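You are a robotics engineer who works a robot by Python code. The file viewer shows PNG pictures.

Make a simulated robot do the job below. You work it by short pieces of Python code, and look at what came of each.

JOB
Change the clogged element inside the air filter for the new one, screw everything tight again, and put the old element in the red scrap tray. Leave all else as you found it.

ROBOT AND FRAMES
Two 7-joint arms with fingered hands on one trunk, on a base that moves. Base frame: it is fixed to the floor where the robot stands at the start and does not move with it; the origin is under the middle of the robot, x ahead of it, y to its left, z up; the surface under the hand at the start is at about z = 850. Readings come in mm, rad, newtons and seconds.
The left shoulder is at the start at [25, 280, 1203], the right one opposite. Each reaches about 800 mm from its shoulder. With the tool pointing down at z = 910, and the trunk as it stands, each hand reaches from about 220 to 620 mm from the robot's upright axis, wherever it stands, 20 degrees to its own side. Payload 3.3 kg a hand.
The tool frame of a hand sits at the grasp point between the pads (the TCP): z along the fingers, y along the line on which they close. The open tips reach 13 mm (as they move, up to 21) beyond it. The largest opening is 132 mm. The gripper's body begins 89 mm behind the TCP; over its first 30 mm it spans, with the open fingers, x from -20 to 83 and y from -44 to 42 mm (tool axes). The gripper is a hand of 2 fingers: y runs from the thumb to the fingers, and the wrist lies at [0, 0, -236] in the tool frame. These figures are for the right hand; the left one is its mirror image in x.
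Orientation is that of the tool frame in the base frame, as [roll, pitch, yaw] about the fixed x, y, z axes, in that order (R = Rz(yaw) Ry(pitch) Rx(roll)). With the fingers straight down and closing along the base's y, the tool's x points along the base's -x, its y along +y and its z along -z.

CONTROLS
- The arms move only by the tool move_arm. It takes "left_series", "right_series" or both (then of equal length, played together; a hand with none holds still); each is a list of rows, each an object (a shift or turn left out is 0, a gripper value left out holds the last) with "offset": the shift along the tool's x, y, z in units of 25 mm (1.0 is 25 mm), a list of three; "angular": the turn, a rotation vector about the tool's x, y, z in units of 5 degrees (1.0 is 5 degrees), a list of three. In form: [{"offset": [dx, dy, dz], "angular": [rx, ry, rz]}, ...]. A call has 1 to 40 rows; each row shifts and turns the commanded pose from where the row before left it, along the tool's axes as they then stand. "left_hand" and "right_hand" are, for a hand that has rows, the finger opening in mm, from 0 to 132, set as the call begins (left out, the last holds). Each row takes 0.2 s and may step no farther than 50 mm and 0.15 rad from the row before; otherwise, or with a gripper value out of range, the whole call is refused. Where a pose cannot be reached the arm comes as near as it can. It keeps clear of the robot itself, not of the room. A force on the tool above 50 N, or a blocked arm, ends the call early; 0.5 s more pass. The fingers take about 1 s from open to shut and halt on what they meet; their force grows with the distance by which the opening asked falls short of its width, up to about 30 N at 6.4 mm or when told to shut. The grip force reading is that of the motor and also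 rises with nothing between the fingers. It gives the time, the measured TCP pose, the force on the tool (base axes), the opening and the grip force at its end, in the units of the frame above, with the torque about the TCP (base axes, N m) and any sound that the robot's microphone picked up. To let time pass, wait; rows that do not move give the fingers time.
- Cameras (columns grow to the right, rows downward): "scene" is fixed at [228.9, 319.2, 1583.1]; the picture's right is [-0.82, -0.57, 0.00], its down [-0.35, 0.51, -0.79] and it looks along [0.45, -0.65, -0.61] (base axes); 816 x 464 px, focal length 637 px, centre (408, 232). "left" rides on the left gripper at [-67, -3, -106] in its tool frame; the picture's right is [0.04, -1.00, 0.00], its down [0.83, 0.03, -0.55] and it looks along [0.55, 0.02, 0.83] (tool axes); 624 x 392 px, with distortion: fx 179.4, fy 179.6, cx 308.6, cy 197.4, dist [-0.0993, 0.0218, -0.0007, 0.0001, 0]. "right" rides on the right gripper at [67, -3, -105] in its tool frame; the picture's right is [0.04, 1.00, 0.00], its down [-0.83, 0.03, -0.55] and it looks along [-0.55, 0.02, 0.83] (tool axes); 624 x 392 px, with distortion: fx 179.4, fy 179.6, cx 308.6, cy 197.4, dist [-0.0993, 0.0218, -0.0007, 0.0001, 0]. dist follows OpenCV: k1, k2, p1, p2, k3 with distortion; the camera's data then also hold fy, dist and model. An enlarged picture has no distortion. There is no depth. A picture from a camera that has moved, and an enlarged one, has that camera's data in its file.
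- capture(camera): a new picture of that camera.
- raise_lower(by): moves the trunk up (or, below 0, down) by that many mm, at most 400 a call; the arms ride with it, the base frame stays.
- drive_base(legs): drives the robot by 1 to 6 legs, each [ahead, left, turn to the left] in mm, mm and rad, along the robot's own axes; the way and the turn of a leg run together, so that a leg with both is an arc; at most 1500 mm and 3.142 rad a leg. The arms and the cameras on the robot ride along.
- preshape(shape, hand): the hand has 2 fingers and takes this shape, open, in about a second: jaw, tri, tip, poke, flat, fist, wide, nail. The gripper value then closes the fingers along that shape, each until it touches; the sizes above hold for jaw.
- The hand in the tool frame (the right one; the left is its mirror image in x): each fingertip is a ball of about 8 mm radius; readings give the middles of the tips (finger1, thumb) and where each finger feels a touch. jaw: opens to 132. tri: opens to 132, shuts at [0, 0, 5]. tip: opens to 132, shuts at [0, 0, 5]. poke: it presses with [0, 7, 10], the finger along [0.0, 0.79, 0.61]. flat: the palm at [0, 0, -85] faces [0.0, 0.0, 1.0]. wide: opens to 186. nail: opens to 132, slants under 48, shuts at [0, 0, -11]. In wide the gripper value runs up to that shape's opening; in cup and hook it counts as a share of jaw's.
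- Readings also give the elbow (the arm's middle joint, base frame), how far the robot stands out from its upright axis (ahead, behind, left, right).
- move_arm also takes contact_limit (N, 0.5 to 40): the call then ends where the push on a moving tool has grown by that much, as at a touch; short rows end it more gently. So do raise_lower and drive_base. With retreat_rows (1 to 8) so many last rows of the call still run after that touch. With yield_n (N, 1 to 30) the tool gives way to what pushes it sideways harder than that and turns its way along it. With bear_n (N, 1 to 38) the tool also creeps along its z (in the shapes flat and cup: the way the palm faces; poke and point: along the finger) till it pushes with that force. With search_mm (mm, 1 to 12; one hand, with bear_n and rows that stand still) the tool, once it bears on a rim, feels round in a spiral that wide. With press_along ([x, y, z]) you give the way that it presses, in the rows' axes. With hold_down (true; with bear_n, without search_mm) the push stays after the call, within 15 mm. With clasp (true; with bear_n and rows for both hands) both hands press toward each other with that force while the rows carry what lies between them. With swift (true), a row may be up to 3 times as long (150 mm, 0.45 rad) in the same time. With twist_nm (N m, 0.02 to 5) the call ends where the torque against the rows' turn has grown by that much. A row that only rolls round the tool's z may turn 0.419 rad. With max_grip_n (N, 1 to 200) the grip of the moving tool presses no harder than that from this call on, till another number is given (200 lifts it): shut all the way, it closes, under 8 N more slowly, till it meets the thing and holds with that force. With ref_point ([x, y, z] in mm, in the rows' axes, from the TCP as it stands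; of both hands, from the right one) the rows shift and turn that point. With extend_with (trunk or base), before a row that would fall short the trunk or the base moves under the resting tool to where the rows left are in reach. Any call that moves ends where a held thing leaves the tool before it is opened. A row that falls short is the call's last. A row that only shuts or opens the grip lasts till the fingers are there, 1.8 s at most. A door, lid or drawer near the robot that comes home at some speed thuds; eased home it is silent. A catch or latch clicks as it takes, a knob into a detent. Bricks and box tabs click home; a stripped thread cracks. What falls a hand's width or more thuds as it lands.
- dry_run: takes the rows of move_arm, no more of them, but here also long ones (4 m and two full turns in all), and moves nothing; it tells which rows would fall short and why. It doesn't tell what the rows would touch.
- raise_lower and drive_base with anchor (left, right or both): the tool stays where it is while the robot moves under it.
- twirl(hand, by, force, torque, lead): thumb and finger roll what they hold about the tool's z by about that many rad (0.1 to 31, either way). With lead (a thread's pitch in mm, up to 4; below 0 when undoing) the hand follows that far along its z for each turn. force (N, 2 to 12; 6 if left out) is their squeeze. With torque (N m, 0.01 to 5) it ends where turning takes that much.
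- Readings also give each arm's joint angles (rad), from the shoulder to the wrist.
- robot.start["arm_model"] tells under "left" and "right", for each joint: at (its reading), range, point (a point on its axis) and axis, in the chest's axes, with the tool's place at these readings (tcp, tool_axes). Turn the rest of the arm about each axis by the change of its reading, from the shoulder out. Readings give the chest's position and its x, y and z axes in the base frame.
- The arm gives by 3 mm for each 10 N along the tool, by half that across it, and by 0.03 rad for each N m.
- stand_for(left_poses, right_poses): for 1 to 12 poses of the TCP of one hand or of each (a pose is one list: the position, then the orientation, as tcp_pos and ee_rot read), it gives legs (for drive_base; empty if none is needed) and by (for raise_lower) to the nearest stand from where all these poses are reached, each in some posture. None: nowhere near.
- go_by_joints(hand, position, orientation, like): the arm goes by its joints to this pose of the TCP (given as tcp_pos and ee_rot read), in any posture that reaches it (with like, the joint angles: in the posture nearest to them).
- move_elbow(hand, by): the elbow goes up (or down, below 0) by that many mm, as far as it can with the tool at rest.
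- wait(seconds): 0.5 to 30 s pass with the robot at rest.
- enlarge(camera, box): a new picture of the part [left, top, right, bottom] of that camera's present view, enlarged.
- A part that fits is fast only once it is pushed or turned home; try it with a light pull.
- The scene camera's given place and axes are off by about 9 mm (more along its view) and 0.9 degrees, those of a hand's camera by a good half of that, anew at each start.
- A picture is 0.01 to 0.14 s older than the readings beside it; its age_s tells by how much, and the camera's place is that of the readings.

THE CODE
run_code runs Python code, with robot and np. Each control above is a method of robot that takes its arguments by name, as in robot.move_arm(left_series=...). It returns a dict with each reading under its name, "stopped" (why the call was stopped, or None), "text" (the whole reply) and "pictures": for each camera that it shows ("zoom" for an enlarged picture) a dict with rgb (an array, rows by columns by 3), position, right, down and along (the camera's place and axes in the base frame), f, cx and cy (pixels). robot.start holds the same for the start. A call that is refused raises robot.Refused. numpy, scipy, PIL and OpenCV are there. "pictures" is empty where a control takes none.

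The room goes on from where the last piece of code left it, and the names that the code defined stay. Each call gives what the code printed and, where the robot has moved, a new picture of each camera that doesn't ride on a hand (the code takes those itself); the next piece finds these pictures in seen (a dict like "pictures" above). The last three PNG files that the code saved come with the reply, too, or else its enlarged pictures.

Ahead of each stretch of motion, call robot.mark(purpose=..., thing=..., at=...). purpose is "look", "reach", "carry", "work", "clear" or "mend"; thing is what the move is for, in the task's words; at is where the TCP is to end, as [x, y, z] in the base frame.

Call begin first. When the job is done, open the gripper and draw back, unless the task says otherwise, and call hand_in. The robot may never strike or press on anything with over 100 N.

Request:
begin()

```text
The code runs in /workdir/runs/start0.
time: 0.0
left_tcp_pos: [346.7, 2.0, 1249.4]
left_ee_rot: [3.14, -0.003, 3.14]
left_force: [0.4, 0.0, -0.2]
left_ft_torque: [-0.01, -0.02, 0.02]
left_opening: 132.1
left_gripper_force: 0.0
left_shape: jaw
left_fingertips: [[0.4, 74.2, 5.3], [-0.9, -74.6, 5.5]]
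left_joint angles: [2.819, -0.372, -2.431, 1.018, -0.593, 1.634, -1.377]
left_elbow: [133.2, 157.3, 1443.7]
right_tcp_pos: [430.4, -398.7, 1170.0]
right_ee_rot: [3.141, -0.002, 3.141]
right_force: [-0.6, 0.7, 0.0]
right_ft_torque: [-0.03, -0.03, 0.01]
right_opening: 131.9
right_gripper_force: 0.0
right_shape: jaw
right_fingertips: [[-0.7, 74.1, 4.5], [-0.3, -73.5, 4.7]]
right_joint angles: [2.51, 0.077, 2.384, 1.077, 1.429, 1.18, 2.316]
right_elbow: [218.5, -325.1, 1417.7]
trunk travel left (down, up): [-484.0, 277.0]
robot x, y, heading: [-0.3, -1.0, -0.0]
stands out: [479.0, 280.0, 345.0, 499.0]
chest position: [9.3, -0.3, 1202.5]
chest axes: [[0.9996, 0.0, -0.0269], [0.0, 1.0, 0.0017], [0.0269, -0.0017, 0.9996]]
at 0 s; pictures: scene
```

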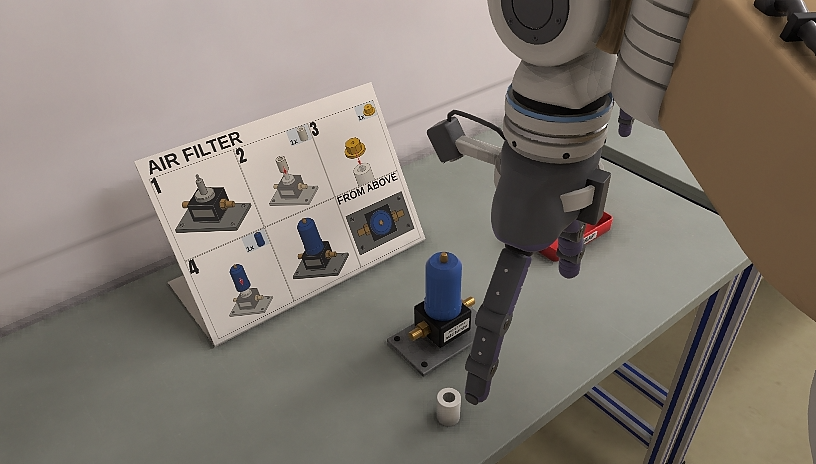

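```python
from PIL import Image
import cv2, json
print(robot.start.keys())
print(robot.start["arm_model"])
def save(p,name,scale=1):
    im=Image.fromarray(np.asarray(p['rgb']).astype(np.uint8))
    if scale!=1: im=im.resize((int(im.width*scale),int(im.height*scale)),Image.LANCZOS)
    im.save(name)
r=robot.enlarge(camera='scene',box=[130,75,430,350]); save(r['pictures']['zoom'],'poster.png')
print({k:v for k,v in r['pictures']['zoom'].items() if k!='rgb'}, r['pictures']['zoom']['rgb'].shape)
l=robot.capture(camera='left'); rr=robot.capture(camera='right')
L0=l['pictures']['left'];R0=rr['pictures']['right']
save(L0,'l.png',2); save(R0,'r.png',2)
for p in (L0,R0): print({k:v for k,v in p.items() if k!='rgb'})
```

```text
dict_keys(['stopped', 'text', 'time', 'left_tcp_pos', 'left_ee_rot', 'left_force', 'left_ft_torque', 'left_opening', 'left_gripper_force', 'left_shape', 'left_fingertips', 'left_joint angles', 'left_elbow', 'right_tcp_pos', 'right_ee_rot', 'right_force', 'right_ft_torque', 'right_opening', 'right_gripper_force', 'right_shape', 'right_fingertips', 'right_joint angles', 'right_elbow', 'trunk travel left (down, up)', 'robot x, y, heading', 'stands out', 'chest position', 'chest axes', 'pictures', 'arm_model'])
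{'left': {'at': [2.81783, -0.37088, -2.43072, 1.01683, -0.59271, 1.63293, -1.37637], 'range': [[-1.15192, 2.96706], [-0.40143, 2.56563], [-2.56563, 2.56563], [0.03491, 2.51327], [-1.46608, 1.46608], [-2.00713, 2.00713], [-3.00197, 3.00197]], 'point': [[15.9, 216.2, 0.5], [15.9, 282.3, 0.4], [41.5, 250.7, 77.7], [119.6, 159.9, 245.1], [256.2, 20.2, 287.7], [325.4, 6.5, 294.1], [327.0, 6.4, 239.1]], 'axis': [[0.0, -1.0, 0.0017], [-0.9491, 0.0006, 0.3149], [-0.2935, 0.3609, -0.8852], [0.7059, 0.7063, 0.054], [0.0896, -0.0134, -0.9959], [0.1929, 0.9812, 0.0041], [-0.0287, 0.0015, 0.9996]], 'slides': [False, False, False, False, False, False, False], 'tcp': [332.2, 6.2, 57.9], 'tool_axes': [[-0.9996, -0.0003, -0.0287], [-0.0002, 1.0, -0.0015], [0.0287, -0.0015, -0.9996]]}, 'right': {'at': [2.50926, 0.07592, 2.38412, 1.07687, 1.42977, 1.18072, 2.31605], 'range': [[-1.15192, 2.96706], [-0.40143, 2.56563], [-2.56563, 2.56563], [0.03491, 2.51327], [-1.46608, 1.46608], [-2.00713, 2.00713], [-3.00197, 3.00197]], 'point': [[15.9, -212.1, 1.2], [15.9, -278.2, 1.4], [67.1, -284.7, 71.8], [202.4, -319.3, 223.0], [361.7, -438.5, 243.4], [410.6, -394.2, 217.8], [412.2, -394.3, 162.8]], 'axis': [[0.0, -1.0, 0.0017], [0.8087, -0.001, -0.5882], [0.5865, -0.0745, 0.8065], [0.5881, 0.7238, -0.3608], [0.2525, 0.2595, 0.9321], [-0.6781, 0.7347, -0.0209], [0.029, -0.0017, -0.9996]], 'slides': [False, False, False, False, False, False, False], 'tcp': [417.4, -394.6, -18.5], 'tool_axes': [[-0.9996, -0.0003, -0.029], [-0.0003, 1.0, -0.0017], [0.029, -0.0017, -0.9996]]}}
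{'position': array([ 228.9,  319.2, 1583.1]), 'right': array([-0.8234, -0.5675,  0.    ]), 'down': array([-0.3483,  0.5054, -0.7895]), 'along': array([ 0.448 , -0.65  , -0.6138]), 'f': 1075.5, 'cx': 624.0, 'cy': 264.9, 'age_s': 0.023} (464, 816, 3)
{'position': array([ 413.7,   -1.9, 1355.9]), 'right': array([-0.0394, -0.9992, -0.0028]), 'down': array([-0.8319,  0.0313,  0.5539]), 'along': array([-0.5534,  0.0242, -0.8326]), 'f': 179.4, 'cx': 308.6, 'cy': 197.4, 'fy': 179.6, 'dist': array([-0.0993,  0.0218, -0.0007,  0.0001,  0.    ]), 'model': 'radial', 'age_s': 0.025}
{'position': array([ 362.8, -402.4, 1275.4]), 'right': array([-0.0404,  0.9991,  0.0017]), 'down': array([0.833 , 0.0328, 0.5524]), 'along': array([ 0.5518,  0.0237, -0.8336]), 'f': 179.4, 'cx': 308.6, 'cy': 197.4, 'fy': 179.6, 'dist': array([-0.0993,  0.0218, -0.0007,  0.0001,  0.    ]), 'model': 'radial', 'age_s': 0.027}
at 0 s; pictures: poster.png, l.png, r.png
```

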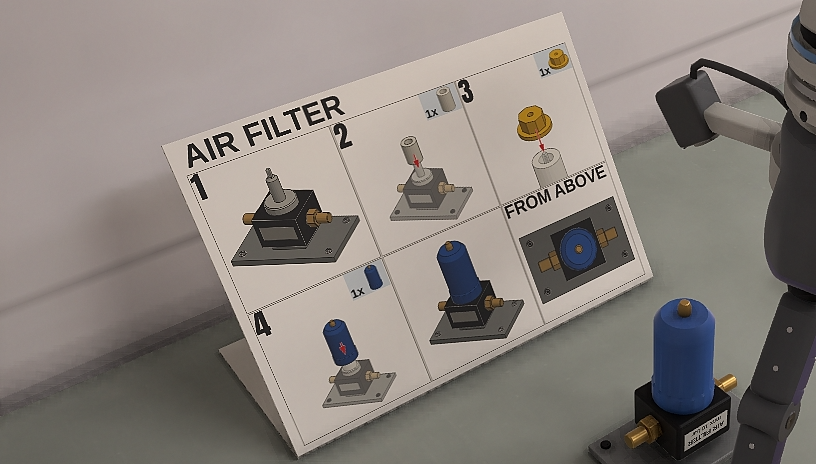

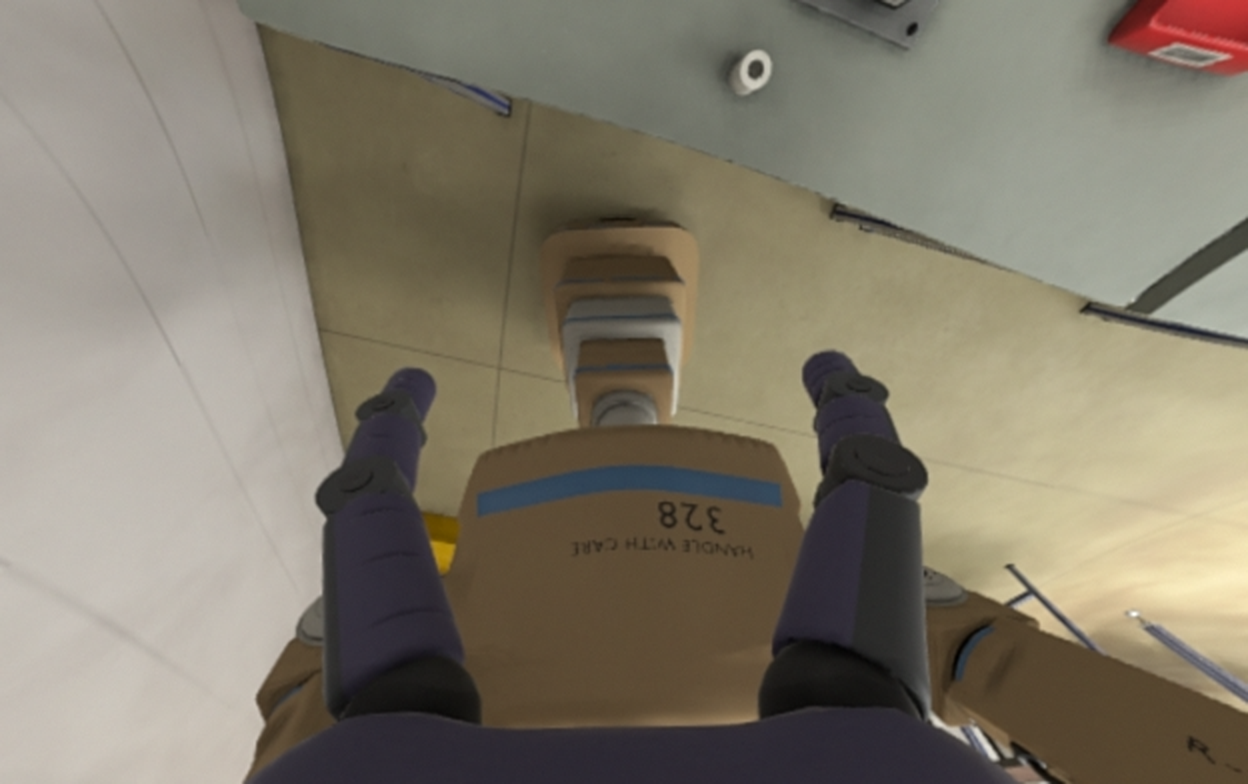

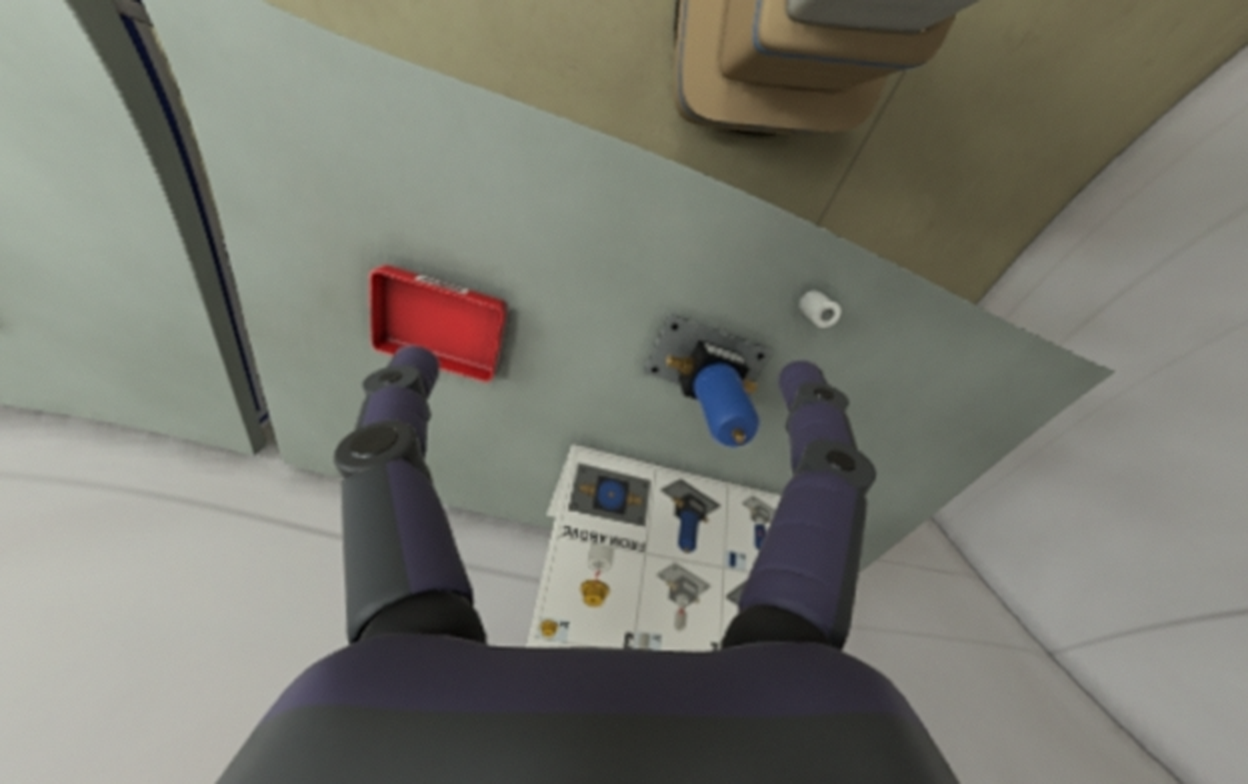

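```python
def zoom(cam,box,name=None):
    r=robot.enlarge(camera=cam,box=box); p=r['pictures']['zoom']
    if name: save(p,name)
    return p
Z1=zoom('scene',[370,235,520,385],'z1.png')
Z2=zoom('scene',[150,110,310,250],'z2.png')
Z3=zoom('scene',[290,90,420,250],'z3.png')
```

```text
at 0 s; pictures: z1.png, z2.png, z3.png
```

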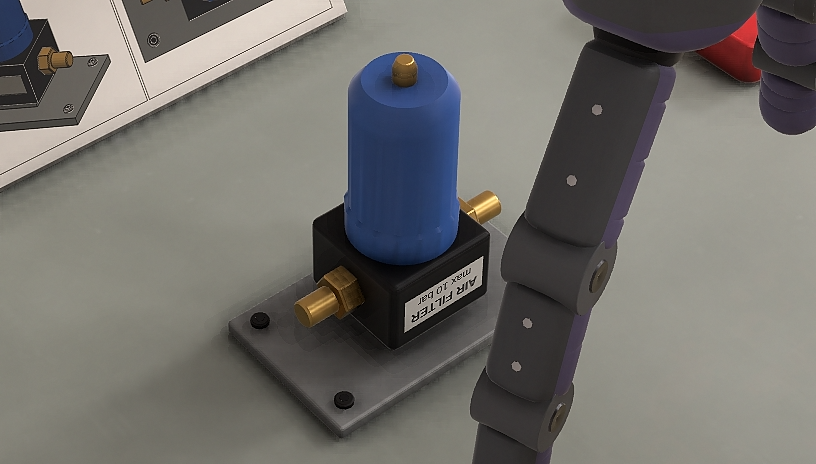

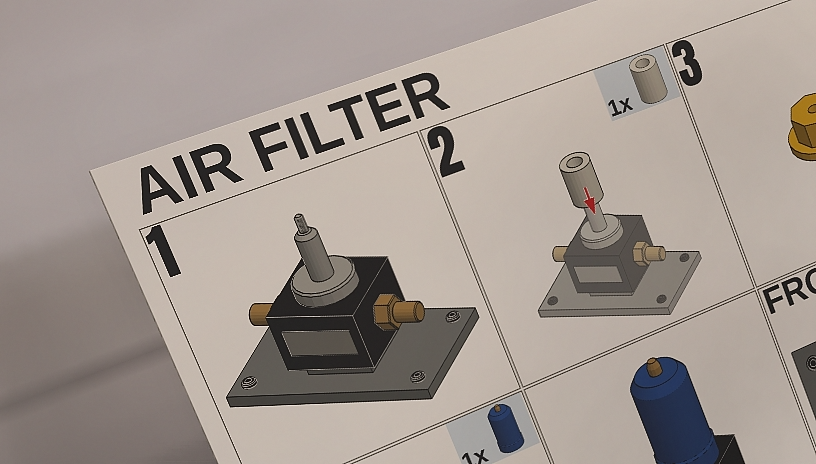

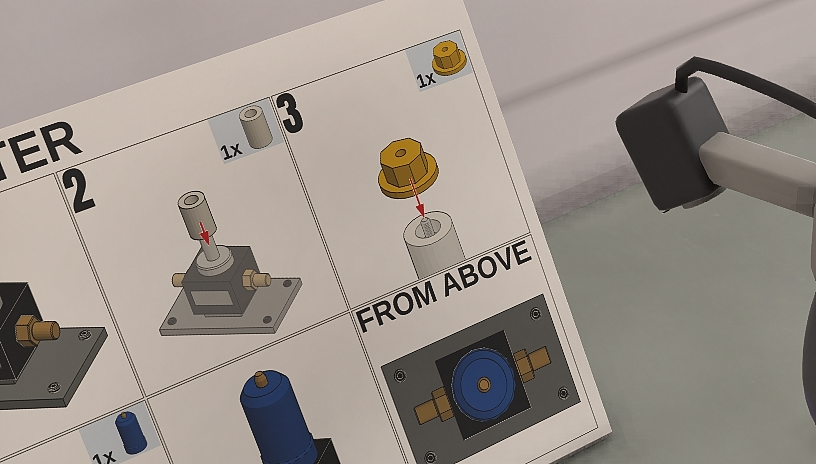

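```python
from scipy.spatial.transform import Rotation as Rot
np.set_printoptions(precision=2,suppress=True)
def ray(p,u,v):
    f=p['f']; fy=p.get('fy',f)
    if 'dist' in p and p['dist'] is not None:
        K=np.array([[f,0,p['cx']],[0,fy,p['cy']],[0,0,1.]])
        x,y=cv2.undistortPointsIter(np.array([[[u,v]]],float),K,np.array(p['dist'],float),None,None,(3,100,1e-9))[0,0]
    else: x,y=(u-p['cx'])/f,(v-p['cy'])/fy
    d=np.array(p['along'])+x*np.array(p['right'])+y*np.array(p['down'])
    return np.array(p['position'],float),d/np.linalg.norm(d)
def onz(p,u,v,z):
    o,d=ray(p,u,v); return o+d*(z-o[2])/d[2]
def proj(p,X):
    X=np.atleast_2d(X)-np.array(p['position'])
    x=X@np.array(p['right']);y=X@np.array(p['down']);z=X@np.array(p['along'])
    x=x/z;y=y/z
    if 'dist' in p and p['dist'] is not None:
        k1,k2,p1,p2,k3=p['dist'];r2=x*x+y*y;g=1+k1*r2+k2*r2**2+k3*r2**3
        x,y=x*g+2*p1*x*y+p2*(r2+2*x*x),y*g+p1*(r2+2*y*y)+2*p2*x*y
    return np.stack([p['cx']+p['f']*x,p['cy']+p.get('fy',p['f'])*y],-1)
def tri(obs):
    A=np.zeros((3,3));b=np.zeros(3);rs=[]
    for p,u,v in obs:
        o,d=ray(p,u,v);M=np.eye(3)-np.outer(d,d);A+=M;b+=M@o;rs.append((o,M))
    X=np.linalg.solve(A,b)
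    return X,[round(float(np.linalg.norm(M@(X-o))),1) for o,M in rs]
ZR1=zoom('right',[310,135,430,235],'z1.png')
ZL1=zoom('left',[350,0,480,70],'z2.png')
Z4=zoom('scene',[400,370,500,440],'z3.png')
for p in (ZR1,ZL1,Z4): print({k:v for k,v in p.items() if k!='rgb'},p['rgb'].shape)
```

```text
{'position': array([ 362.8, -402.4, 1275.4]), 'right': array([-0.04,  1.  ,  0.  ]), 'down': array([0.83, 0.03, 0.55]), 'along': array([ 0.55,  0.02, -0.83]), 'f': 661.5, 'cx': 72.6, 'cy': 242.6, 'age_s': 0.027} (388, 624, 3)
{'position': array([ 413.7,   -1.9, 1355.9]), 'right': array([-0.04, -1.  , -0.  ]), 'down': array([-0.83,  0.03,  0.55]), 'along': array([-0.55,  0.02, -0.83]), 'f': 750.5, 'cx': -182.9, 'cy': 937.2, 'age_s': 0.025} (388, 624, 3)
{'position': array([ 228.9,  319.2, 1583.1]), 'right': array([-0.82, -0.57,  0.  ]), 'down': array([-0.35,  0.51, -0.79]), 'along': array([ 0.45, -0.65, -0.61]), 'f': 4225.1, 'cx': 129.6, 'cy': -914.7, 'age_s': 0.023} (464, 816, 3)
at 0 s; pictures: z1.png, z2.png, z3.png
```

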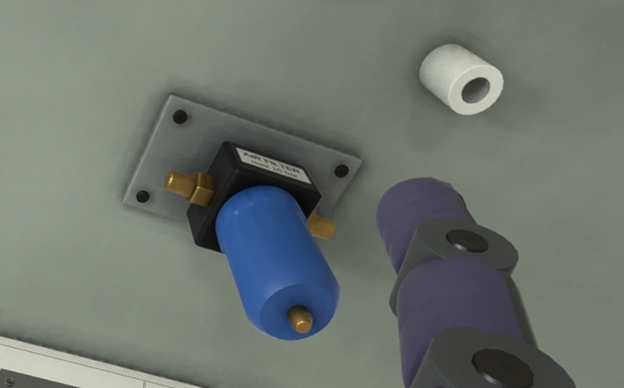

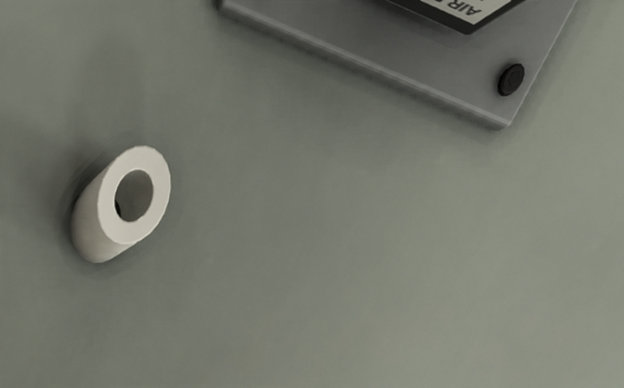

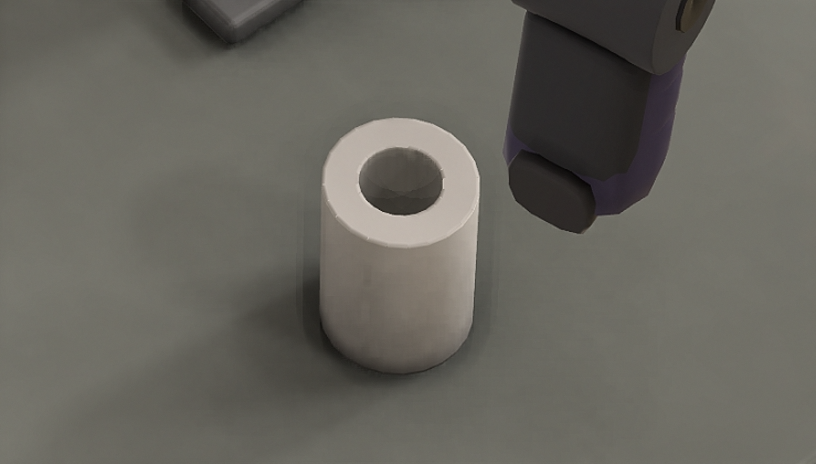

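```python
print('elem top',tri([(Z4,401,181),(ZR1,476,90),(ZL1,134,195)]))
print(' s+r',tri([(Z4,401,181),(ZR1,476,90)]),' r+l',tri([(ZR1,476,90),(ZL1,134,195)]))
print('nipple top',tri([(Z1,404.5,61),(ZR1,303,324)]))
print('screw near-left',tri([(Z1,344,398),(ZR1,342,171)]))
print('screw near-right',tri([(ZL1,513,78),(ZR1,180,117)]))
for z in (850,):
  print('elem bottom',onz(Z4,397,318,z))
  for uv in [(370,270),(385,266),(508,302),(492,380),(372,345)]: print('tray',onz(R0,uv[0]/2,uv[1]/2,z+25))
  for uv in [(270,0),(820,226),(1112,371),(862,570)]: print('table',onz(R0,uv[0]/2,uv[1]/2,z))
  for uv in [(572,445),(780,495)]: print('poster',onz(R0,uv[0]/2,uv[1]/2,z))
  for uv in [(213,346),(425,240),(168,284)]: print('poster s',onz(robot.start['pictures']['scene'],uv[0],uv[1],z))
S0=robot.start['pictures']['scene']
```

```text
elem top (array([ 495.06, -150.22,  887.75]), [7.6, 2.8, 5.2])
 s+r (array([ 492.25, -152.3 ,  889.73]), [4.8, 4.8])  r+l (array([ 499.48, -147.97,  884.84]), [0.4, 0.4])
nipple top (array([ 578.85, -273.7 , 1012.18]), [3.3, 3.3])
screw near-left (array([ 564.87, -204.25,  859.4 ]), [4.8, 4.8])
screw near-right (array([ 536.93, -321.85,  854.51]), [0.5, 0.5])
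elem bottom [ 484.46 -148.43  850.  ]
tray [ 468.9 -679.3  875. ]
tray [ 464.37 -659.8   875.  ]
tray [ 504.23 -522.54  875.  ]
tray [ 611.02 -556.83  875.  ]
tray [ 564.07 -707.61  875.  ]
table [ 242.36 -711.48  850.  ]
table [ 407.3  -170.67  850.  ]
table [572.03 365.76 850.  ]
table [1112.85  201.25  850.  ]
poster [ 741.78 -457.54  850.  ]
poster [850.1  -87.16 850.  ]
poster s [848.01 -55.59 850.  ]
poster s [ 724.52 -455.14  850.  ]
poster s [1017.57 -107.87  850.  ]
at 0 s; pictures: none, as the robot has not moved
```

```python
for uv in [(545,235),(620,224),(698,232),(700,280),(508,112),(835,212),(1085,310)]: print('floor',uv,onz(L0,uv[0]/2,uv[1]/2,0), onz(L0,uv[0]/2,uv[1]/2,200))
for uv in [(682,105),(860,125),(725,75),(850,90),(760,50),(920,62),(795,20)]: print('floorR',uv,onz(R0,uv[0]/2,uv[1]/2,0), onz(R0,uv[0]/2,uv[1]/2,200))
print('Z1 f',Z1['f'])
C=np.array([583,-270,980.]); d=(C-Z1['position'])@Z1['along']; print('bowl dia',111/Z1['f']*d)
# heights along the axis in scene picture
Xn=tri([(Z1,404.5,61),(ZR1,303,324)])[0]
o,dd=ray(Z1,404.5,61); Xs=o+dd*((Xn-o)@dd)
for z in range(1012,840,-10): print(z,proj(Z1,[Xs[0],Xs[1],z+Xs[2]-1012]))
dn=[np.pi,0,np.pi]
r=robot.stand_for(left_poses=[[583,-270,980]+dn,[583,-270,1080]+dn],right_poses=[[583,-270,950]+dn,[583,-270,1020]+dn,[499,-148,870]+dn,[540,-615,880]+dn]); print(r['text'])
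```

```text
floor (545, 235) [205.21 267.93   0.  ] [235.96 228.13 200.  ]
floor (620, 224) [229.62  -0.61   0.  ] [256.77  -0.8  200.  ]
floor (698, 232) [ 194.65 -276.64    0.  ] [ 226.96 -236.12  200.  ]
floor (700, 280) [  21.68 -296.39    0.  ] [  79.51 -252.95  200.  ]
floor (508, 112) [580.48 335.84   0.  ] [555.88 286.02 200.  ]
floor (835, 212) [ 258.67 -763.65    0.  ] [ 281.54 -651.29  200.  ]
floor (1085, 310) [ -126.24 -2003.87     0.  ] [  -46.6  -1708.57   200.  ]
floorR (682, 105) [ 194.6  -219.23    0.  ] [ 220.98 -247.95  200.  ]
floorR (860, 125) [201.03 328.84   0.  ] [226.4  214.17 200.  ]
floorR (725, 75) [ 115.21 -105.93    0.  ] [ 154.04 -152.42  200.  ]
floorR (850, 90) [120.09 267.42   0.  ] [158.15 162.38 200.  ]
floorR (760, 50) [ 52.35 -18.28   0.  ] [101.03 -78.51 200.  ]
floorR (920, 62) [ 43.62 446.94   0.  ] [ 93.67 313.75 200.  ]
floorR (795, 20) [-16.32  62.35   0.  ] [ 43.13 -10.53 200.  ]
Z1 f 1971.7
bowl dia 51.33121335903028
1012 [[404.49  61.1 ]]
1002 [[403.73  77.94]]
992 [[402.99  94.55]]
982 [[402.25 110.95]]
972 [[401.52 127.12]]
962 [[400.8  143.07]]
952 [[400.09 158.82]]
942 [[399.39 174.36]]
932 [[398.7 189.7]]
922 [[398.02 204.83]]
912 [[397.35 219.78]]
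902 [[396.69 234.53]]
892 [[396.03 249.09]]
882 [[395.38 263.47]]
872 [[394.74 277.67]]
862 [[394.11 291.7 ]]
852 [[393.49 305.55]]
842 [[392.87 319.22]]
legs: None
by: None
at 0 s; pictures: scene
```

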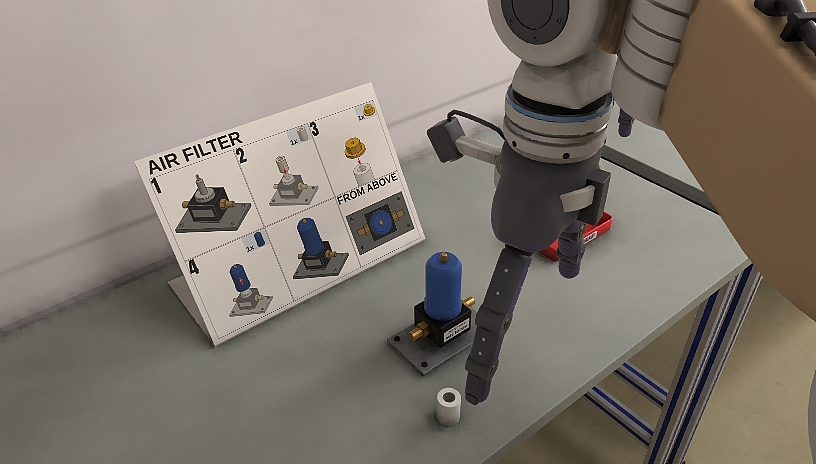

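```python
from scipy.optimize import least_squares
AM=robot.start['arm_model']
def fk(h,q,full=False):
    m=AM[h]; R=np.eye(3); t=np.zeros(3); pts=[]
    for i in range(7):
        p=np.array(m['point'][i]); a=np.array(m['axis'][i]); a=a/np.linalg.norm(a)
        pts.append(R@p+t)
        Ri=Rot.from_rotvec(a*(q[i]-m['at'][i])).as_matrix()
        t=t+R@(p-Ri@p); R=R@Ri
    P=R@np.array(m['tcp'])+t; A=R@np.array(m['tool_axes']).T
    return (P,A,np.array(pts)) if full else (P,A)
CH0=np.array(robot.start['chest position']); CA0=np.array(robot.start['chest axes']).T
def Rz(a): return Rot.from_euler('z',a).as_matrix()
def Rdown(yaw): return Rot.from_euler('xyz',[np.pi,0,yaw]).as_matrix()
def chest(bx,by,hd,up): return np.array([bx,by,up])+Rz(hd)@CH0, Rz(hd)@CA0
def ikz(h,P,ch,q0,zdir=(0,0,-1),A=None):
    c,CA=ch; lo,hi=np.array(AM[h]['range']).T
    Pl=CA.T@(np.array(P)-c); zl=CA.T@np.array(zdir,float)
    def f(q):
        p,a=fk(h,q)
        e=[(p-Pl),200*(a[:,2]-zl)]
        if A is not None: e.append(200*(a[:,0]-CA.T@A[:,0]))
        e.append(0.3*(q-q0))
        return np.concatenate(e)
    s=least_squares(f,np.clip(q0,lo+.031,hi-.031),bounds=(lo+.03,hi-.03))
    p,a,pts=fk(h,s.x,True)
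    return s.x,np.linalg.norm(s.fun[:-7]),c+CA@pts[3]
qL=np.array(AM['left']['at']);qR=np.array(AM['right']['at'])
print(fk('left',qL)[0],CH0+CA0@fk('left',qL)[0])
for st in [(130,-130,-.3,0),(160,-150,-.3,0),(160,-150,-.3,120),(150,-200,-.4,100),(150,-120,-.5,100),(150,-120,-.5,0)]:
    ch=chest(*st); print('stand',st)
    for h,P in [('left',[583,-270,975]),('left',[583,-270,1070]),('right',[583,-270,965]),('right',[583,-270,1020]),('right',[499,-148,870]),('right',[530,-580,880])]:
        q,e,el=ikz(h,P,ch,qL if h=='left' else qR); print('  ',h,P,q,round(e,1),el.round())
```

```text
[332.2   6.2  57.9] [ 342.92    5.8  1251.45]
stand (130, -130, -0.3, 0)
   left [583, -270, 975] [ 2.07 -0.37 -2.42  0.94 -0.79  0.91 -2.96] 15.3 [ 435.  -58. 1304.]
   left [583, -270, 1070] [ 2.3  -0.37 -2.54  0.95 -0.55  1.17 -2.97] 18.1 [ 410.  -48. 1357.]
   right [583, -270, 965] [ 1.67 -0.37  2.54  0.06  1.44  0.82  2.97] 41.6 [ 364. -399. 1200.]
   right [583, -270, 1020] [ 1.79 -0.37  2.54  0.15  1.44  0.75  2.97] 62.8 [ 363. -399. 1235.]
   right [499, -148, 870] [ 1.41 -0.37  2.54  0.06  1.44  0.6   2.97] 114.2 [ 355. -396. 1128.]
   right [530, -580, 880] [ 1.83 -0.13  2.43  0.98  0.95  0.63  2.32] 0.0 [ 353. -469. 1249.]
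stand (160, -150, -0.3, 0)
   left [583, -270, 975] [ 2.1  -0.37 -2.33  1.03 -0.92  0.87 -1.38] 0.0 [ 460.  -78. 1313.]
   left [583, -270, 1070] [ 2.37 -0.37 -2.49  1.08 -0.59  1.15 -2.68] 3.6 [ 427.  -65. 1373.]
   right [583, -270, 965] [ 1.64 -0.37  2.54  0.06  1.44  0.77  2.97] 63.7 [ 394. -419. 1192.]
   right [583, -270, 1020] [ 1.74 -0.37  2.54  0.1   1.44  0.73  2.97] 87.0 [ 394. -419. 1221.]
   right [499, -148, 870] [ 1.36 -0.37  2.54  0.06  1.44  0.56  2.97] 133.5 [ 381. -415. 1116.]
   right [530, -580, 880] [ 1.91 -0.26  2.41  1.29  0.91  0.49  2.32] 0.0 [ 385. -451. 1273.]
stand (160, -150, -0.3, 120)
   left [583, -270, 975] [ 1.7  -0.37 -2.19  0.81 -1.12  0.51 -2.08] 2.1 [ 481.  -87. 1334.]
   left [583, -270, 1070] [ 2.04 -0.37 -2.34  1.03 -0.9   0.81 -1.38] 0.0 [ 466.  -80. 1419.]
   right [583, -270, 965] [ 1.43 -0.37  2.54  0.06  1.3   0.83  2.97] 42.6 [ 386. -417. 1254.]
   right [583, -270, 1020] [ 1.54 -0.37  2.54  0.06  1.44  0.81  2.97] 44.4 [ 392. -418. 1285.]
   right [499, -148, 870] [ 1.12 -0.37  2.54  0.06  1.16  0.61  2.97] 118.4 [ 354. -407. 1176.]
   right [530, -580, 880] [ 1.59 -0.19  2.45  1.03  0.77  0.4   2.32] 0.0 [ 389. -474. 1301.]
stand (150, -200, -0.4, 100)
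   left [583, -270, 975] [ 2.03 -0.14 -2.54  1.47 -0.57  0.52 -1.38] 0.0 [ 508. -108. 1403.]
   left [583, -270, 1070] [ 2.29 -0.13 -2.54  1.53 -0.51  0.73 -1.38] 0.0 [ 477.  -92. 1469.]
   right [583, -270, 965] [ 1.43 -0.37  2.54  0.06  1.31  0.6   2.97] 103.7 [ 349. -488. 1236.]
   right [583, -270, 1020] [ 1.55 -0.37  2.54  0.06  1.44  0.57  2.97] 105.2 [ 354. -490. 1268.]
   right [499, -148, 870] [ 1.09 -0.37  2.54  0.06  1.19  0.4   2.97] 172.3 [ 313. -473. 1148.]
   right [530, -580, 880] [ 1.6  -0.34  2.47  0.88  0.81  0.52  2.32] 0.0 [ 354. -501. 1282.]
stand (150, -120, -0.5, 100)
   left [583, -270, 975] [ 1.95 -0.24 -2.54  1.22 -0.62  0.64 -1.38] 0.0 [ 503.  -88. 1380.]
   left [583, -270, 1070] [ 2.21 -0.23 -2.54  1.3  -0.57  0.84 -1.38] 0.0 [ 481.  -72. 1445.]
   right [583, -270, 965] [ 1.45 -0.37  2.54  0.06  1.28  0.67  2.97] 82.2 [ 320. -427. 1241.]
   right [583, -270, 1020] [ 1.57 -0.37  2.54  0.06  1.42  0.65  2.97] 83.2 [ 325. -430. 1274.]
   right [499, -148, 870] [ 1.14 -0.37  2.54  0.06  1.2   0.5   2.97] 144.0 [ 291. -411. 1160.]
   right [530, -580, 880] [ 1.43 -0.12  2.54  0.34  0.83  0.77  2.95] 15.2 [ 296. -497. 1232.]
stand (150, -120, -0.5, 0)
   left [583, -270, 975] [ 2.22 -0.23 -2.54  1.3  -0.56  0.85 -1.38] 0.0 [ 480.  -71. 1348.]
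   left [583, -270, 1070] [ 2.4  -0.24 -2.54  1.21 -0.6   1.1  -1.38] 0.0 [ 452.  -59. 1388.]
   right [583, -270, 965] [ 1.65 -0.37  2.54  0.06  1.44  0.62  2.97] 86.6 [ 326. -430. 1194.]
   right [583, -270, 1020] [ 1.74 -0.37  2.54  0.06  1.44  0.59  2.97] 97.9 [ 326. -430. 1219.]
   right [499, -148, 870] [ 1.35 -0.37  2.54  0.06  1.44  0.47  2.97] 155.0 [ 313. -423. 1112.]
   right [530, -580, 880] [ 1.66 -0.13  2.54  0.44  1.06  0.86  2.76] 7.6 [ 305. -498. 1198.]
at 0 s; pictures: none, as the robot has not moved
```

```python
import time
rng=np.random.default_rng(0)
def ikall(h,P,ch,n=10):
    lo,hi=np.array(AM[h]['range']).T; out=[]
    for i in range(n):
        q0=lo+(hi-lo)*rng.uniform(.1,.9,7); q0[6]=0
        q,e,el=ikz(h,P,ch,q0)
        if e<1.5: out.append((float(np.min(np.minimum(q-lo,hi-q)[:6])),q,el))
    return sorted(out,key=lambda x:-x[0])
t=time.time()
for up in (0,200):
  for P in ([470,0,965],[420,-60,965],[470,-130,965],[340,100,870]):
    o=ikall('right',P,chest(0,0,0,up),8)
    print(up,P,len(o))
    for m,q,el in o[:3]: print('    ',round(m,2),q,el.round())
print(time.time()-t)
for kw in [dict(right_poses=[[583,-270,950]+dn,[583,-270,1020]+dn,[499,-148,870]+dn,[540,-600,880]+dn]),dict(left_poses=[[583,-270,980]+dn,[583,-270,1080]+dn],right_poses=[[583,-270,950]+dn,[583,-270,1020]+dn]),dict(left_poses=[[583,-270,980]+dn,[583,-270,1080]+dn,[499,-148,870]+dn],right_poses=[[583,-270,950]+dn,[583,-270,1020]+dn,[540,-600,880]+dn])]:
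    r=robot.stand_for(**kw); print(r['text'])
```

```text
0 [470, 0, 965] 0
0 [420, -60, 965] 2
     0.03 [ 1.9  -0.08 -1.81  1.2  -1.43  0.38 -0.  ] [ 302. -229. 1282.]
     0.03 [ 1.89 -0.08 -1.81  1.2  -1.44  0.37 -0.  ] [ 303. -229. 1282.]
0 [470, -130, 965] 2
     0.28 [ 2.06 -0.02 -2.29  1.21 -1.03  0.68 -0.  ] [ 293. -251. 1317.]
     0.08 [ 2.15 -0.07 -2.49  1.29 -0.75  0.77 -0.  ] [ 283. -240. 1337.]
0 [340, 100, 870] 0
200 [470, 0, 965] 0
200 [420, -60, 965] 6
     0.23 [ 1.39 -0.15 -1.87  0.87 -1.24  0.01 -0.  ] [ 301. -207. 1337.]
     0.08 [ 1.27 -0.14 -1.53  0.74 -1.38 -0.28  0.  ] [ 295. -209. 1312.]
     0.05 [ 1.65 -0.27 -2.51  1.11 -0.68  0.42 -0.  ] [ 302. -184. 1395.]
200 [470, -130, 965] 8
     0.32 [ 1.47 -0.09 -2.16  0.78 -1.06  0.31 -0.  ] [ 309. -230. 1353.]
     0.31 [ 1.43 -0.08 -2.02  0.7  -1.16  0.21 -0.  ] [ 307. -229. 1343.]
     0.25 [ 1.53 -0.1  -2.32  0.86 -0.93  0.4  -0.  ] [ 311. -229. 1365.]
200 [340, 100, 870] 0
26.56862473487854
legs: [[150.0, -75.0, 0.0]]
by: 0.0
legs: [[300.0, -225.0, 0.0]]
by: -100.0
legs: [[300.0, -225.0, 0.0]]
by: -100.0
at 0 s; pictures: scene
```

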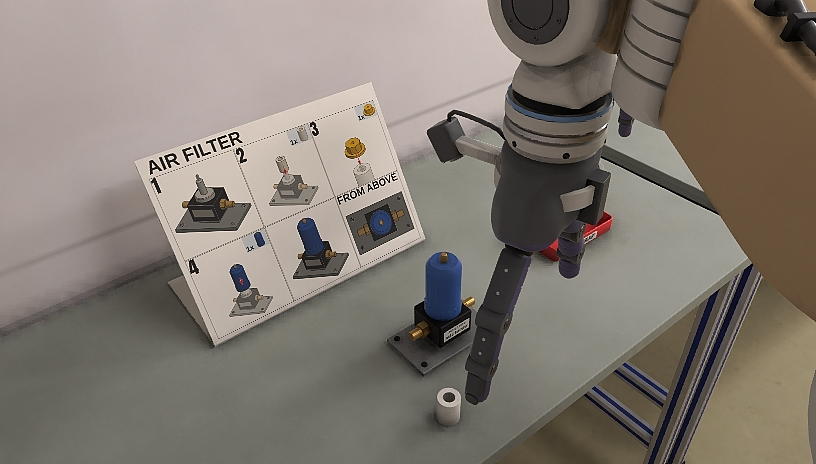

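```python
def ikm(h,P,ch,q0,A=None):
    # IK that also keeps off the limits
    c,CA=ch; lo,hi=np.array(AM[h]['range']).T
    Pl=CA.T@(np.array(P)-c); zl=CA.T@np.array([0,0,-1.])
    def f(q):
        p,a=fk(h,q)
        e=[(p-Pl),200*(a[:,2]-zl)]
        if A is not None: e.append(200*(a[:,0]-CA.T@A[:,0]))
        m=np.minimum(q-lo,hi-q); w=np.exp(-m/.25); 
        if A is not None: w[6]=0
        e.append(2*w)
        return np.concatenate(e)
    s=least_squares(f,np.clip(q0,lo+.031,hi-.031),bounds=(lo+.02,hi-.02))
    p,a,pts=fk(h,s.x,True)
    return s.x,np.linalg.norm(s.fun[:-7]),c+CA@pts[3],np.min(np.minimum(s.x-lo,hi-s.x)[:6])
qA=np.array([2.0,0,-2.2,1.2,-1.0,.6,0]); qB=qR.copy(); qB[6]=0
pts=[[583,-270,960],[583,-270,1070],[499,-148,870],[499,-148,1010],[530,-590,880],[520,-400,915]]
for st in [(150,-30,0,0),(150,-30,0,100),(170,-60,0,80),(170,0,-.15,80),(170,80,0,50)]:
    ch=chest(*st); print('stand',st)
    for P in pts:
        s=''
        for q0 in (qA,qB):
            q,e,el,m=ikm('right',P,ch,q0); s+=f' | {q[:6]} e{e:.0f} m{m:.2f}'
        print('  ',P,s)
```

```text
stand (150, -30, 0, 0)
   [583, -270, 960]  | [ 2.11  0.38 -2.22  1.6  -1.12  0.46] e0 m0.35 | [ 2.23 -0.38  2.55  1.57  0.93  0.59] e13 m0.02
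   [583, -270, 1070]  | [ 2.38  0.3  -2.3   1.51 -1.18  0.77] e0 m0.27 | [ 2.47 -0.38  2.55  1.52  1.07  0.82] e2 m0.02
   [499, -148, 870]  | [ 1.89  0.13 -2.11  1.83 -1.02  0.16] e0 m0.45 | [ 1.61 -0.38  2.55  0.52  1.45  0.93] e85 m0.02
   [499, -148, 1010]  | [ 2.31  0.15 -2.08  1.88 -0.99  0.56] e0 m0.48 | [ 2.24 -0.38  2.55  1.37  1.45  0.72] e88 m0.02
   [530, -590, 880]  | [ 1.91  1.05 -2.26  1.2  -1.24  0.29] e0 m0.22 | [1.88 0.3  2.14 1.29 1.   0.44] e0 m0.43
   [520, -400, 915]  | [ 2.09  0.86 -2.25  1.88 -1.2   0.21] e0 m0.27 | [ 2.15 -0.26  2.34  1.92  0.84  0.31] e0 m0.14
stand (150, -30, 0, 100)
   [583, -270, 960]  | [ 1.82  0.4  -2.16  1.53 -1.08  0.23] e0 m0.39 | [ 1.97 -0.38  2.55  1.51  0.82  0.4 ] e13 m0.02
   [583, -270, 1070]  | [ 2.13  0.38 -2.22  1.6  -1.12  0.48] e0 m0.34 | [ 2.25 -0.38  2.55  1.57  0.94  0.61] e13 m0.02
   [499, -148, 870]  | [ 1.56  0.11 -2.1   1.61 -1.04 -0.05] e0 m0.43 | [ 1.25 -0.38  1.95  0.05  1.45  0.51] e62 m0.02
   [499, -148, 1010]  | [ 2.02  0.13 -2.1   1.87 -1.01  0.27] e0 m0.46 | [ 1.81 -0.38  2.55  0.83  1.45  0.81] e89 m0.02
   [530, -590, 880]  | [ 1.51  1.   -2.06  1.02 -1.05  0.24] e0 m0.41 | [1.54 0.34 2.15 1.02 1.06 0.24] e0 m0.41
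   [520, -400, 915]  | [ 1.71  0.86 -2.13  1.74 -1.09  0.  ] e0 m0.37 | [ 1.82 -0.25  2.32  1.77  0.85  0.09] e0 m0.15
stand (170, -60, 0, 80)
   [583, -270, 960]  | [ 1.89  0.35 -2.16  1.65 -1.07  0.24] e0 m0.40 | [ 2.01 -0.38  2.55  1.52  0.93  0.45] e33 m0.02
   [583, -270, 1070]  | [ 2.21  0.33 -2.2   1.7  -1.1   0.52] e0 m0.36 | [ 2.29 -0.38  2.55  1.54  1.07  0.67] e30 m0.02
   [499, -148, 870]  | [ 1.62  0.02 -2.1   1.68 -1.05 -0.03] e0 m0.42 | [ 1.26 -0.38  2.4   0.05  1.45  0.94] e71 m0.02
   [499, -148, 1010]  | [ 2.08  0.05 -2.06  1.9  -0.99  0.32] e0 m0.45 | [ 1.89 -0.38  2.55  1.01  1.45  0.69] e109 m0.02
   [530, -590, 880]  | [ 1.62  1.11 -2.09  1.34 -1.09  0.12] e0 m0.37 | [1.65 0.2  2.13 1.36 1.02 0.17] e0 m0.43
   [520, -400, 915]  | [ 1.8   0.84 -2.16  1.91 -1.11 -0.01] e0 m0.35 | [ 1.94 -0.32  2.42  1.94  0.79  0.07] e0 m0.08
stand (170, 0, -0.15, 80)
   [583, -270, 960]  | [ 1.86  0.27 -2.17  1.43 -1.08  0.33] e0 m0.38 | [ 1.96 -0.38  2.55  1.32  0.92  0.54] e21 m0.02
   [583, -270, 1070]  | [ 2.15  0.25 -2.23  1.47 -1.12  0.59] e0 m0.34 | [ 2.22 -0.38  2.55  1.35  1.09  0.72] e18 m0.02
   [499, -148, 870]  | [ 1.62  0.05 -2.1   1.62 -1.04  0.  ] e0 m0.42 | [ 1.28 -0.38  2.27  0.05  1.45  0.82] e63 m0.02
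   [499, -148, 1010]  | [ 2.07  0.08 -2.08  1.84 -1.    0.34] e0 m0.47 | [ 1.87 -0.38  2.55  0.91  1.45  0.74] e96 m0.02
   [530, -590, 880]  | [ 1.52  0.7  -2.16  0.66 -1.1   0.45] e0 m0.37 | [1.53 0.37 2.22 0.65 1.11 0.44] e0 m0.34
   [520, -400, 915]  | [ 1.77  0.72 -2.15  1.62 -1.1   0.11] e0 m0.37 | [ 1.87 -0.29  2.35  1.66  0.85  0.21] e0 m0.11
stand (170, 80, 0, 50)
   [583, -270, 960]  | [ 2.01  0.71 -2.23  1.66 -1.16  0.28] e0 m0.30 | [ 2.08 -0.28  2.34  1.71  0.89  0.38] e0 m0.12
   [583, -270, 1070]  | [ 2.33  0.63 -2.34  1.65 -1.25  0.55] e0 m0.21 | [ 2.35 -0.27  2.33  1.7   0.97  0.65] e0 m0.13
   [499, -148, 870]  | [ 1.74  0.5  -2.14  1.99 -1.06 -0.08] e0 m0.40 | [ 1.93 -0.38  2.55  1.95  0.86  0.04] e42 m0.02
   [499, -148, 1010]  | [ 2.22  0.51 -2.15  2.16 -1.07  0.31] e0 m0.36 | [ 2.41 -0.38  2.55  2.12  0.91  0.39] e44 m0.02
   [530, -590, 880]  | [ 1.49  0.85 -2.48  0.35 -1.    0.86] e0 m0.08 | [1.6  0.81 2.55 0.54 0.92 0.79] e1 m0.02
   [520, -400, 915]  | [ 1.94  1.13 -2.23  1.67 -1.22  0.11] e0 m0.25 | [1.9  0.02 2.14 1.72 0.96 0.22] e0 m0.42
at 0 s; pictures: none, as the robot has not moved
```

```python
def segdist(a,b,c,d):
    t=np.linspace(0,1,60)[:,None]; P=a+(b-a)*t; Q=c+(d-c)*t
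    return np.min(np.linalg.norm(P[:,None]-Q[None],axis=2))
cam=np.array(S0['position'])
def leftclear(st):
    c,CA=chest(*st); p,a,J=fk('left',qL,True); J=np.vstack([J,p])@CA.T+c
    return min(segdist(cam,np.array(T,float),J[i],J[j]) for T in ([583,-270,950],[499,-148,870]) for i,j in ((1,3),(3,5),(5,7)))
res=[]
t=time.time()
for hd in (0.5,0.7,0.9):
  for sx,sy in ((200,-280),(200,-350),(250,-280),(250,-350),(150,-330)):
    b=np.array([sx,sy,0])-Rz(hd)@np.array([25,-280,0]); st=(b[0],b[1],hd,40)
    ch=chest(*st); ms=[]
    for P in pts[:5]:
        q,e,el,m=ikm('right',P,ch,qB); ms.append(m if e<2 else -e/100)
    print(np.round(st,2),np.round(ms,2),'edge',round(439-(b[0]*.956-b[1]*.293)),'leftclear',round(leftclear(st)))
print(time.time()-t)
```

```text
[ 43.82 -46.26   0.5   40.  ] [0.35 0.33 0.02 0.02 0.49] edge 384 leftclear 6
[  43.82 -116.26    0.5    40.  ] [ 0.21  0.21 -0.23 -0.25  0.5 ] edge 363 leftclear 40
[ 93.82 -46.26   0.5   40.  ] [ 0.28  0.25 -0.15 -0.17  0.57] edge 336 leftclear 39
[  93.82 -116.26    0.5    40.  ] [ 0.14  0.13 -0.44 -0.46  0.54] edge 315 leftclear 4
[ -6.18 -96.26   0.5   40.  ] [0.35 0.35 0.02 0.02 0.44] edge 417 leftclear 71
[  0.5  -81.95   0.7   40.  ] [0.48 0.48 0.15 0.14 0.64] edge 415 leftclear 62
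[   0.5  -151.95    0.7    40.  ] [0.38 0.37 0.04 0.04 0.57] edge 394 leftclear 97
[ 50.5  -81.95   0.7   40.  ] [0.45 0.36 0.07 0.06 0.7 ] edge 367 leftclear 19
[  50.5  -151.95    0.7    40.  ] [ 0.29  0.26 -0.1  -0.12  0.65] edge 346 leftclear 58
[ -49.5  -131.95    0.7    40.  ] [0.43 0.42 0.16 0.15 0.49] edge 448 leftclear 130
[ -34.87 -125.53    0.9    40.  ] [0.55 0.55 0.3  0.27 0.58] edge 436 leftclear 134
[ -34.87 -195.53    0.9    40.  ] [0.48 0.52 0.19 0.18 0.71] edge 415 leftclear 169
[  15.13 -125.53    0.9    40.  ] [0.48 0.49 0.21 0.19 0.56] edge 388 leftclear 91
[  15.13 -195.53    0.9    40.  ] [0.45 0.38 0.1  0.09 0.68] edge 367 leftclear 126
[ -84.87 -175.53    0.9    40.  ] [0.47 0.51 0.33 0.31 0.7 ] edge 469 leftclear 203
9.842179298400879
at 0 s; pictures: none, as the robot has not moved
```

```python
pts=[[583,-270,940],[583,-270,1080],[499,-148,870],[499,-148,1010],[530,-590,885],[530,-590,1000],[530,-420,915],[480,-310,862]]
for st in [(-50,-100,.87,0),(-5,-108,.87,0),(-30,-120,.87,0),(-30,-120,.87,-50)]:
    ch=chest(*st); ms=[]
    for P in pts:
        q,e,el,m=ikm('right',P,ch,qB); ms.append(m if e<2 else -e/100)
    print(np.round(st,2),np.round(ms,2),'leftclear',round(leftclear(st)))
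for uv in [(260,25),(300,220),(340,450),(440,540)]: print('wall',onz(L0,uv[0]/2,uv[1]/2,0))
print('poster top',tri([(S0,372,83),(R0,527/2,645/2)]))
```

```text
[ -50.   -100.      0.87    0.  ] [0.56 0.45 0.34 0.3  0.46 0.14 0.66 0.41] leftclear 131
[  -5.   -108.      0.87    0.  ] [0.58 0.45 0.25 0.21 0.49 0.25 0.52 0.22] leftclear 96
[ -30.   -120.      0.87    0.  ] [0.55 0.45 0.27 0.24 0.52 0.27 0.6  0.32] leftclear 124
[ -30.   -120.      0.87  -50.  ] [0.6  0.35 0.26 0.22 0.42 0.14 0.59 0.25] leftclear 124
wall [ 829.94 1018.72    0.  ]
wall [ 327.05 1175.13    0.  ]
wall [-791.59 1556.64    0.  ]
wall [-1591.42  1249.69     0.  ]
poster top (array([ 867.94, -497.76, 1099.01]), [7.0, 7.0])
at 0 s; pictures: none, as the robot has not moved
```

```python
robot.mark(purpose='reach',thing='bowl of the air filter',at=[565,-60,1170])
r=robot.drive_base(legs=[[-55,-105,0.87]])
print(r['text'])
last=r
R1=robot.capture(camera='right')['pictures']['right']; save(R1,'r.png',2)
```

```text
time: 2.6
left_tcp_pos: [212.9, 153.5, 1249.6]
left_ee_rot: [3.138, 0.0, -2.261]
left_force: [-0.3, 1.6, 0.4]
left_ft_torque: [0.03, -0.02, -0.01]
left_opening: 132.1
left_gripper_force: 0.1
left_shape: jaw
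left_fingertips: [[0.4, 74.2, 5.3], [-0.9, -74.6, 5.5]]
left_joint angles: [2.817, -0.372, -2.433, 1.014, -0.59, 1.635, -1.377]
left_elbow: [-38.2, 90.3, 1444.5]
right_tcp_pos: [575.1, -37.2, 1168.0]
right_ee_rot: [3.14, -0.004, -2.261]
right_force: [-0.8, 0.6, 0.0]
right_ft_torque: [0.0, -0.01, -0.04]
right_opening: 131.9
right_gripper_force: 0.0
right_shape: jaw
right_fingertips: [[-0.7, 74.1, 4.5], [-0.3, -73.5, 4.7]]
right_joint angles: [2.508, 0.08, 2.389, 1.073, 1.429, 1.187, 2.318]
right_elbow: [380.9, -152.3, 1418.7]
trunk travel left (down, up): [-484.0, 277.0]
robot x, y, heading: [-6.9, -116.4, 0.878]
stands out: [480.0, 280.0, 345.0, 500.0]
chest position: [1.2, -108.1, 1202.9]
chest axes: [[0.6368, 0.7705, -0.0267], [-0.7708, 0.6371, 0.0018], [0.0184, 0.0194, 0.9996]]
at 3 s; pictures: scene, r.png
```

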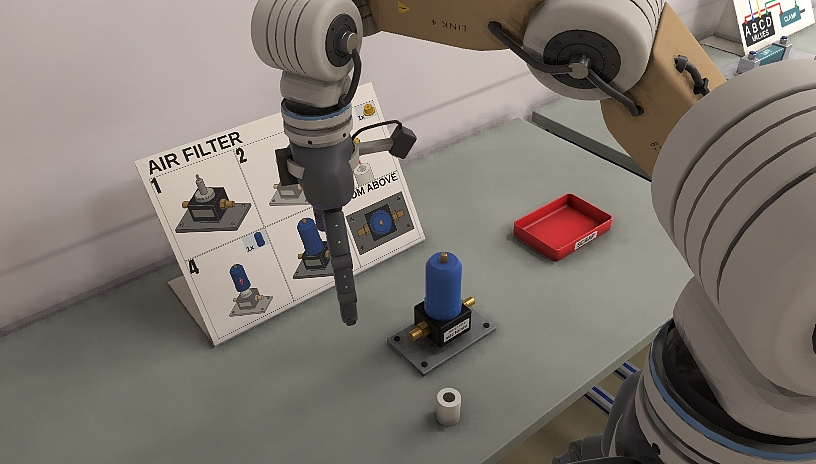

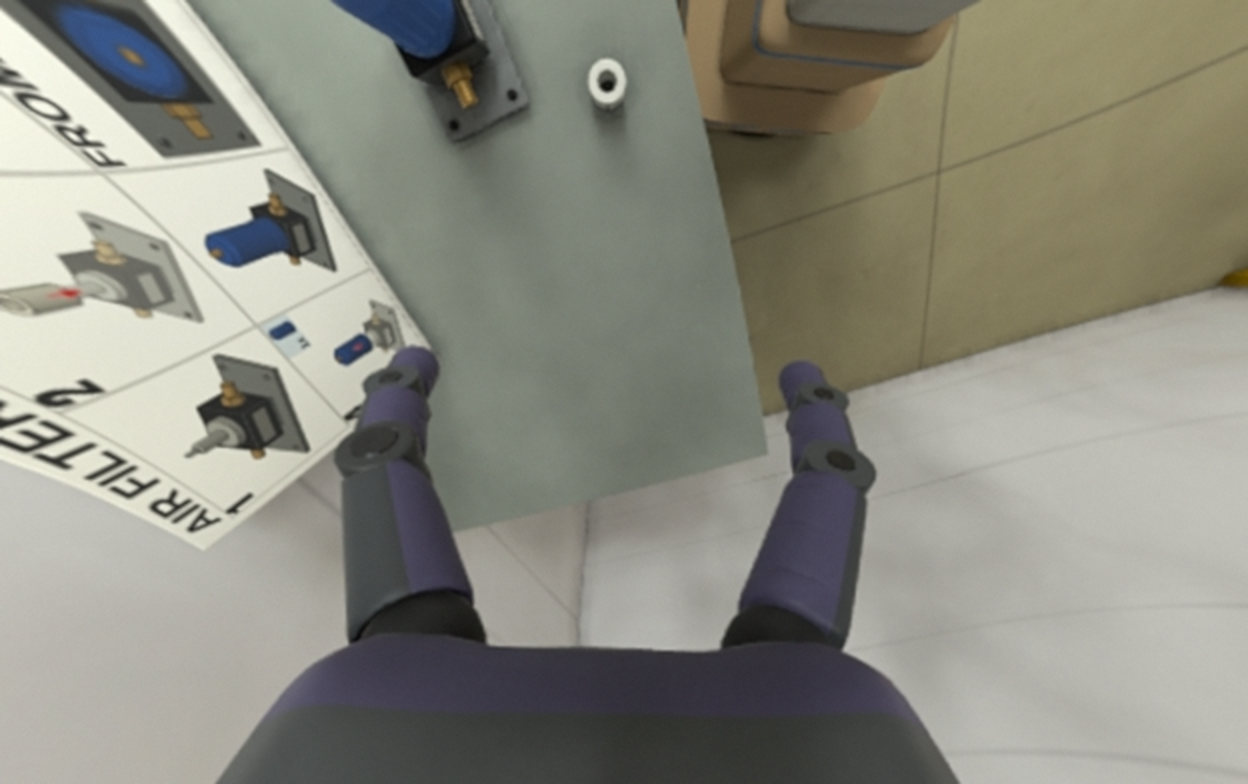

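```python
ZR2=zoom('right',[190,0,330,80],'z1.png')
ZS2=zoom('scene',[380,240,505,380],'z2.png')
ZS3=zoom('scene',[500,180,630,270],'z3.png')
```

```text
at 3 s; pictures: z1.png, z2.png, z3.png
```

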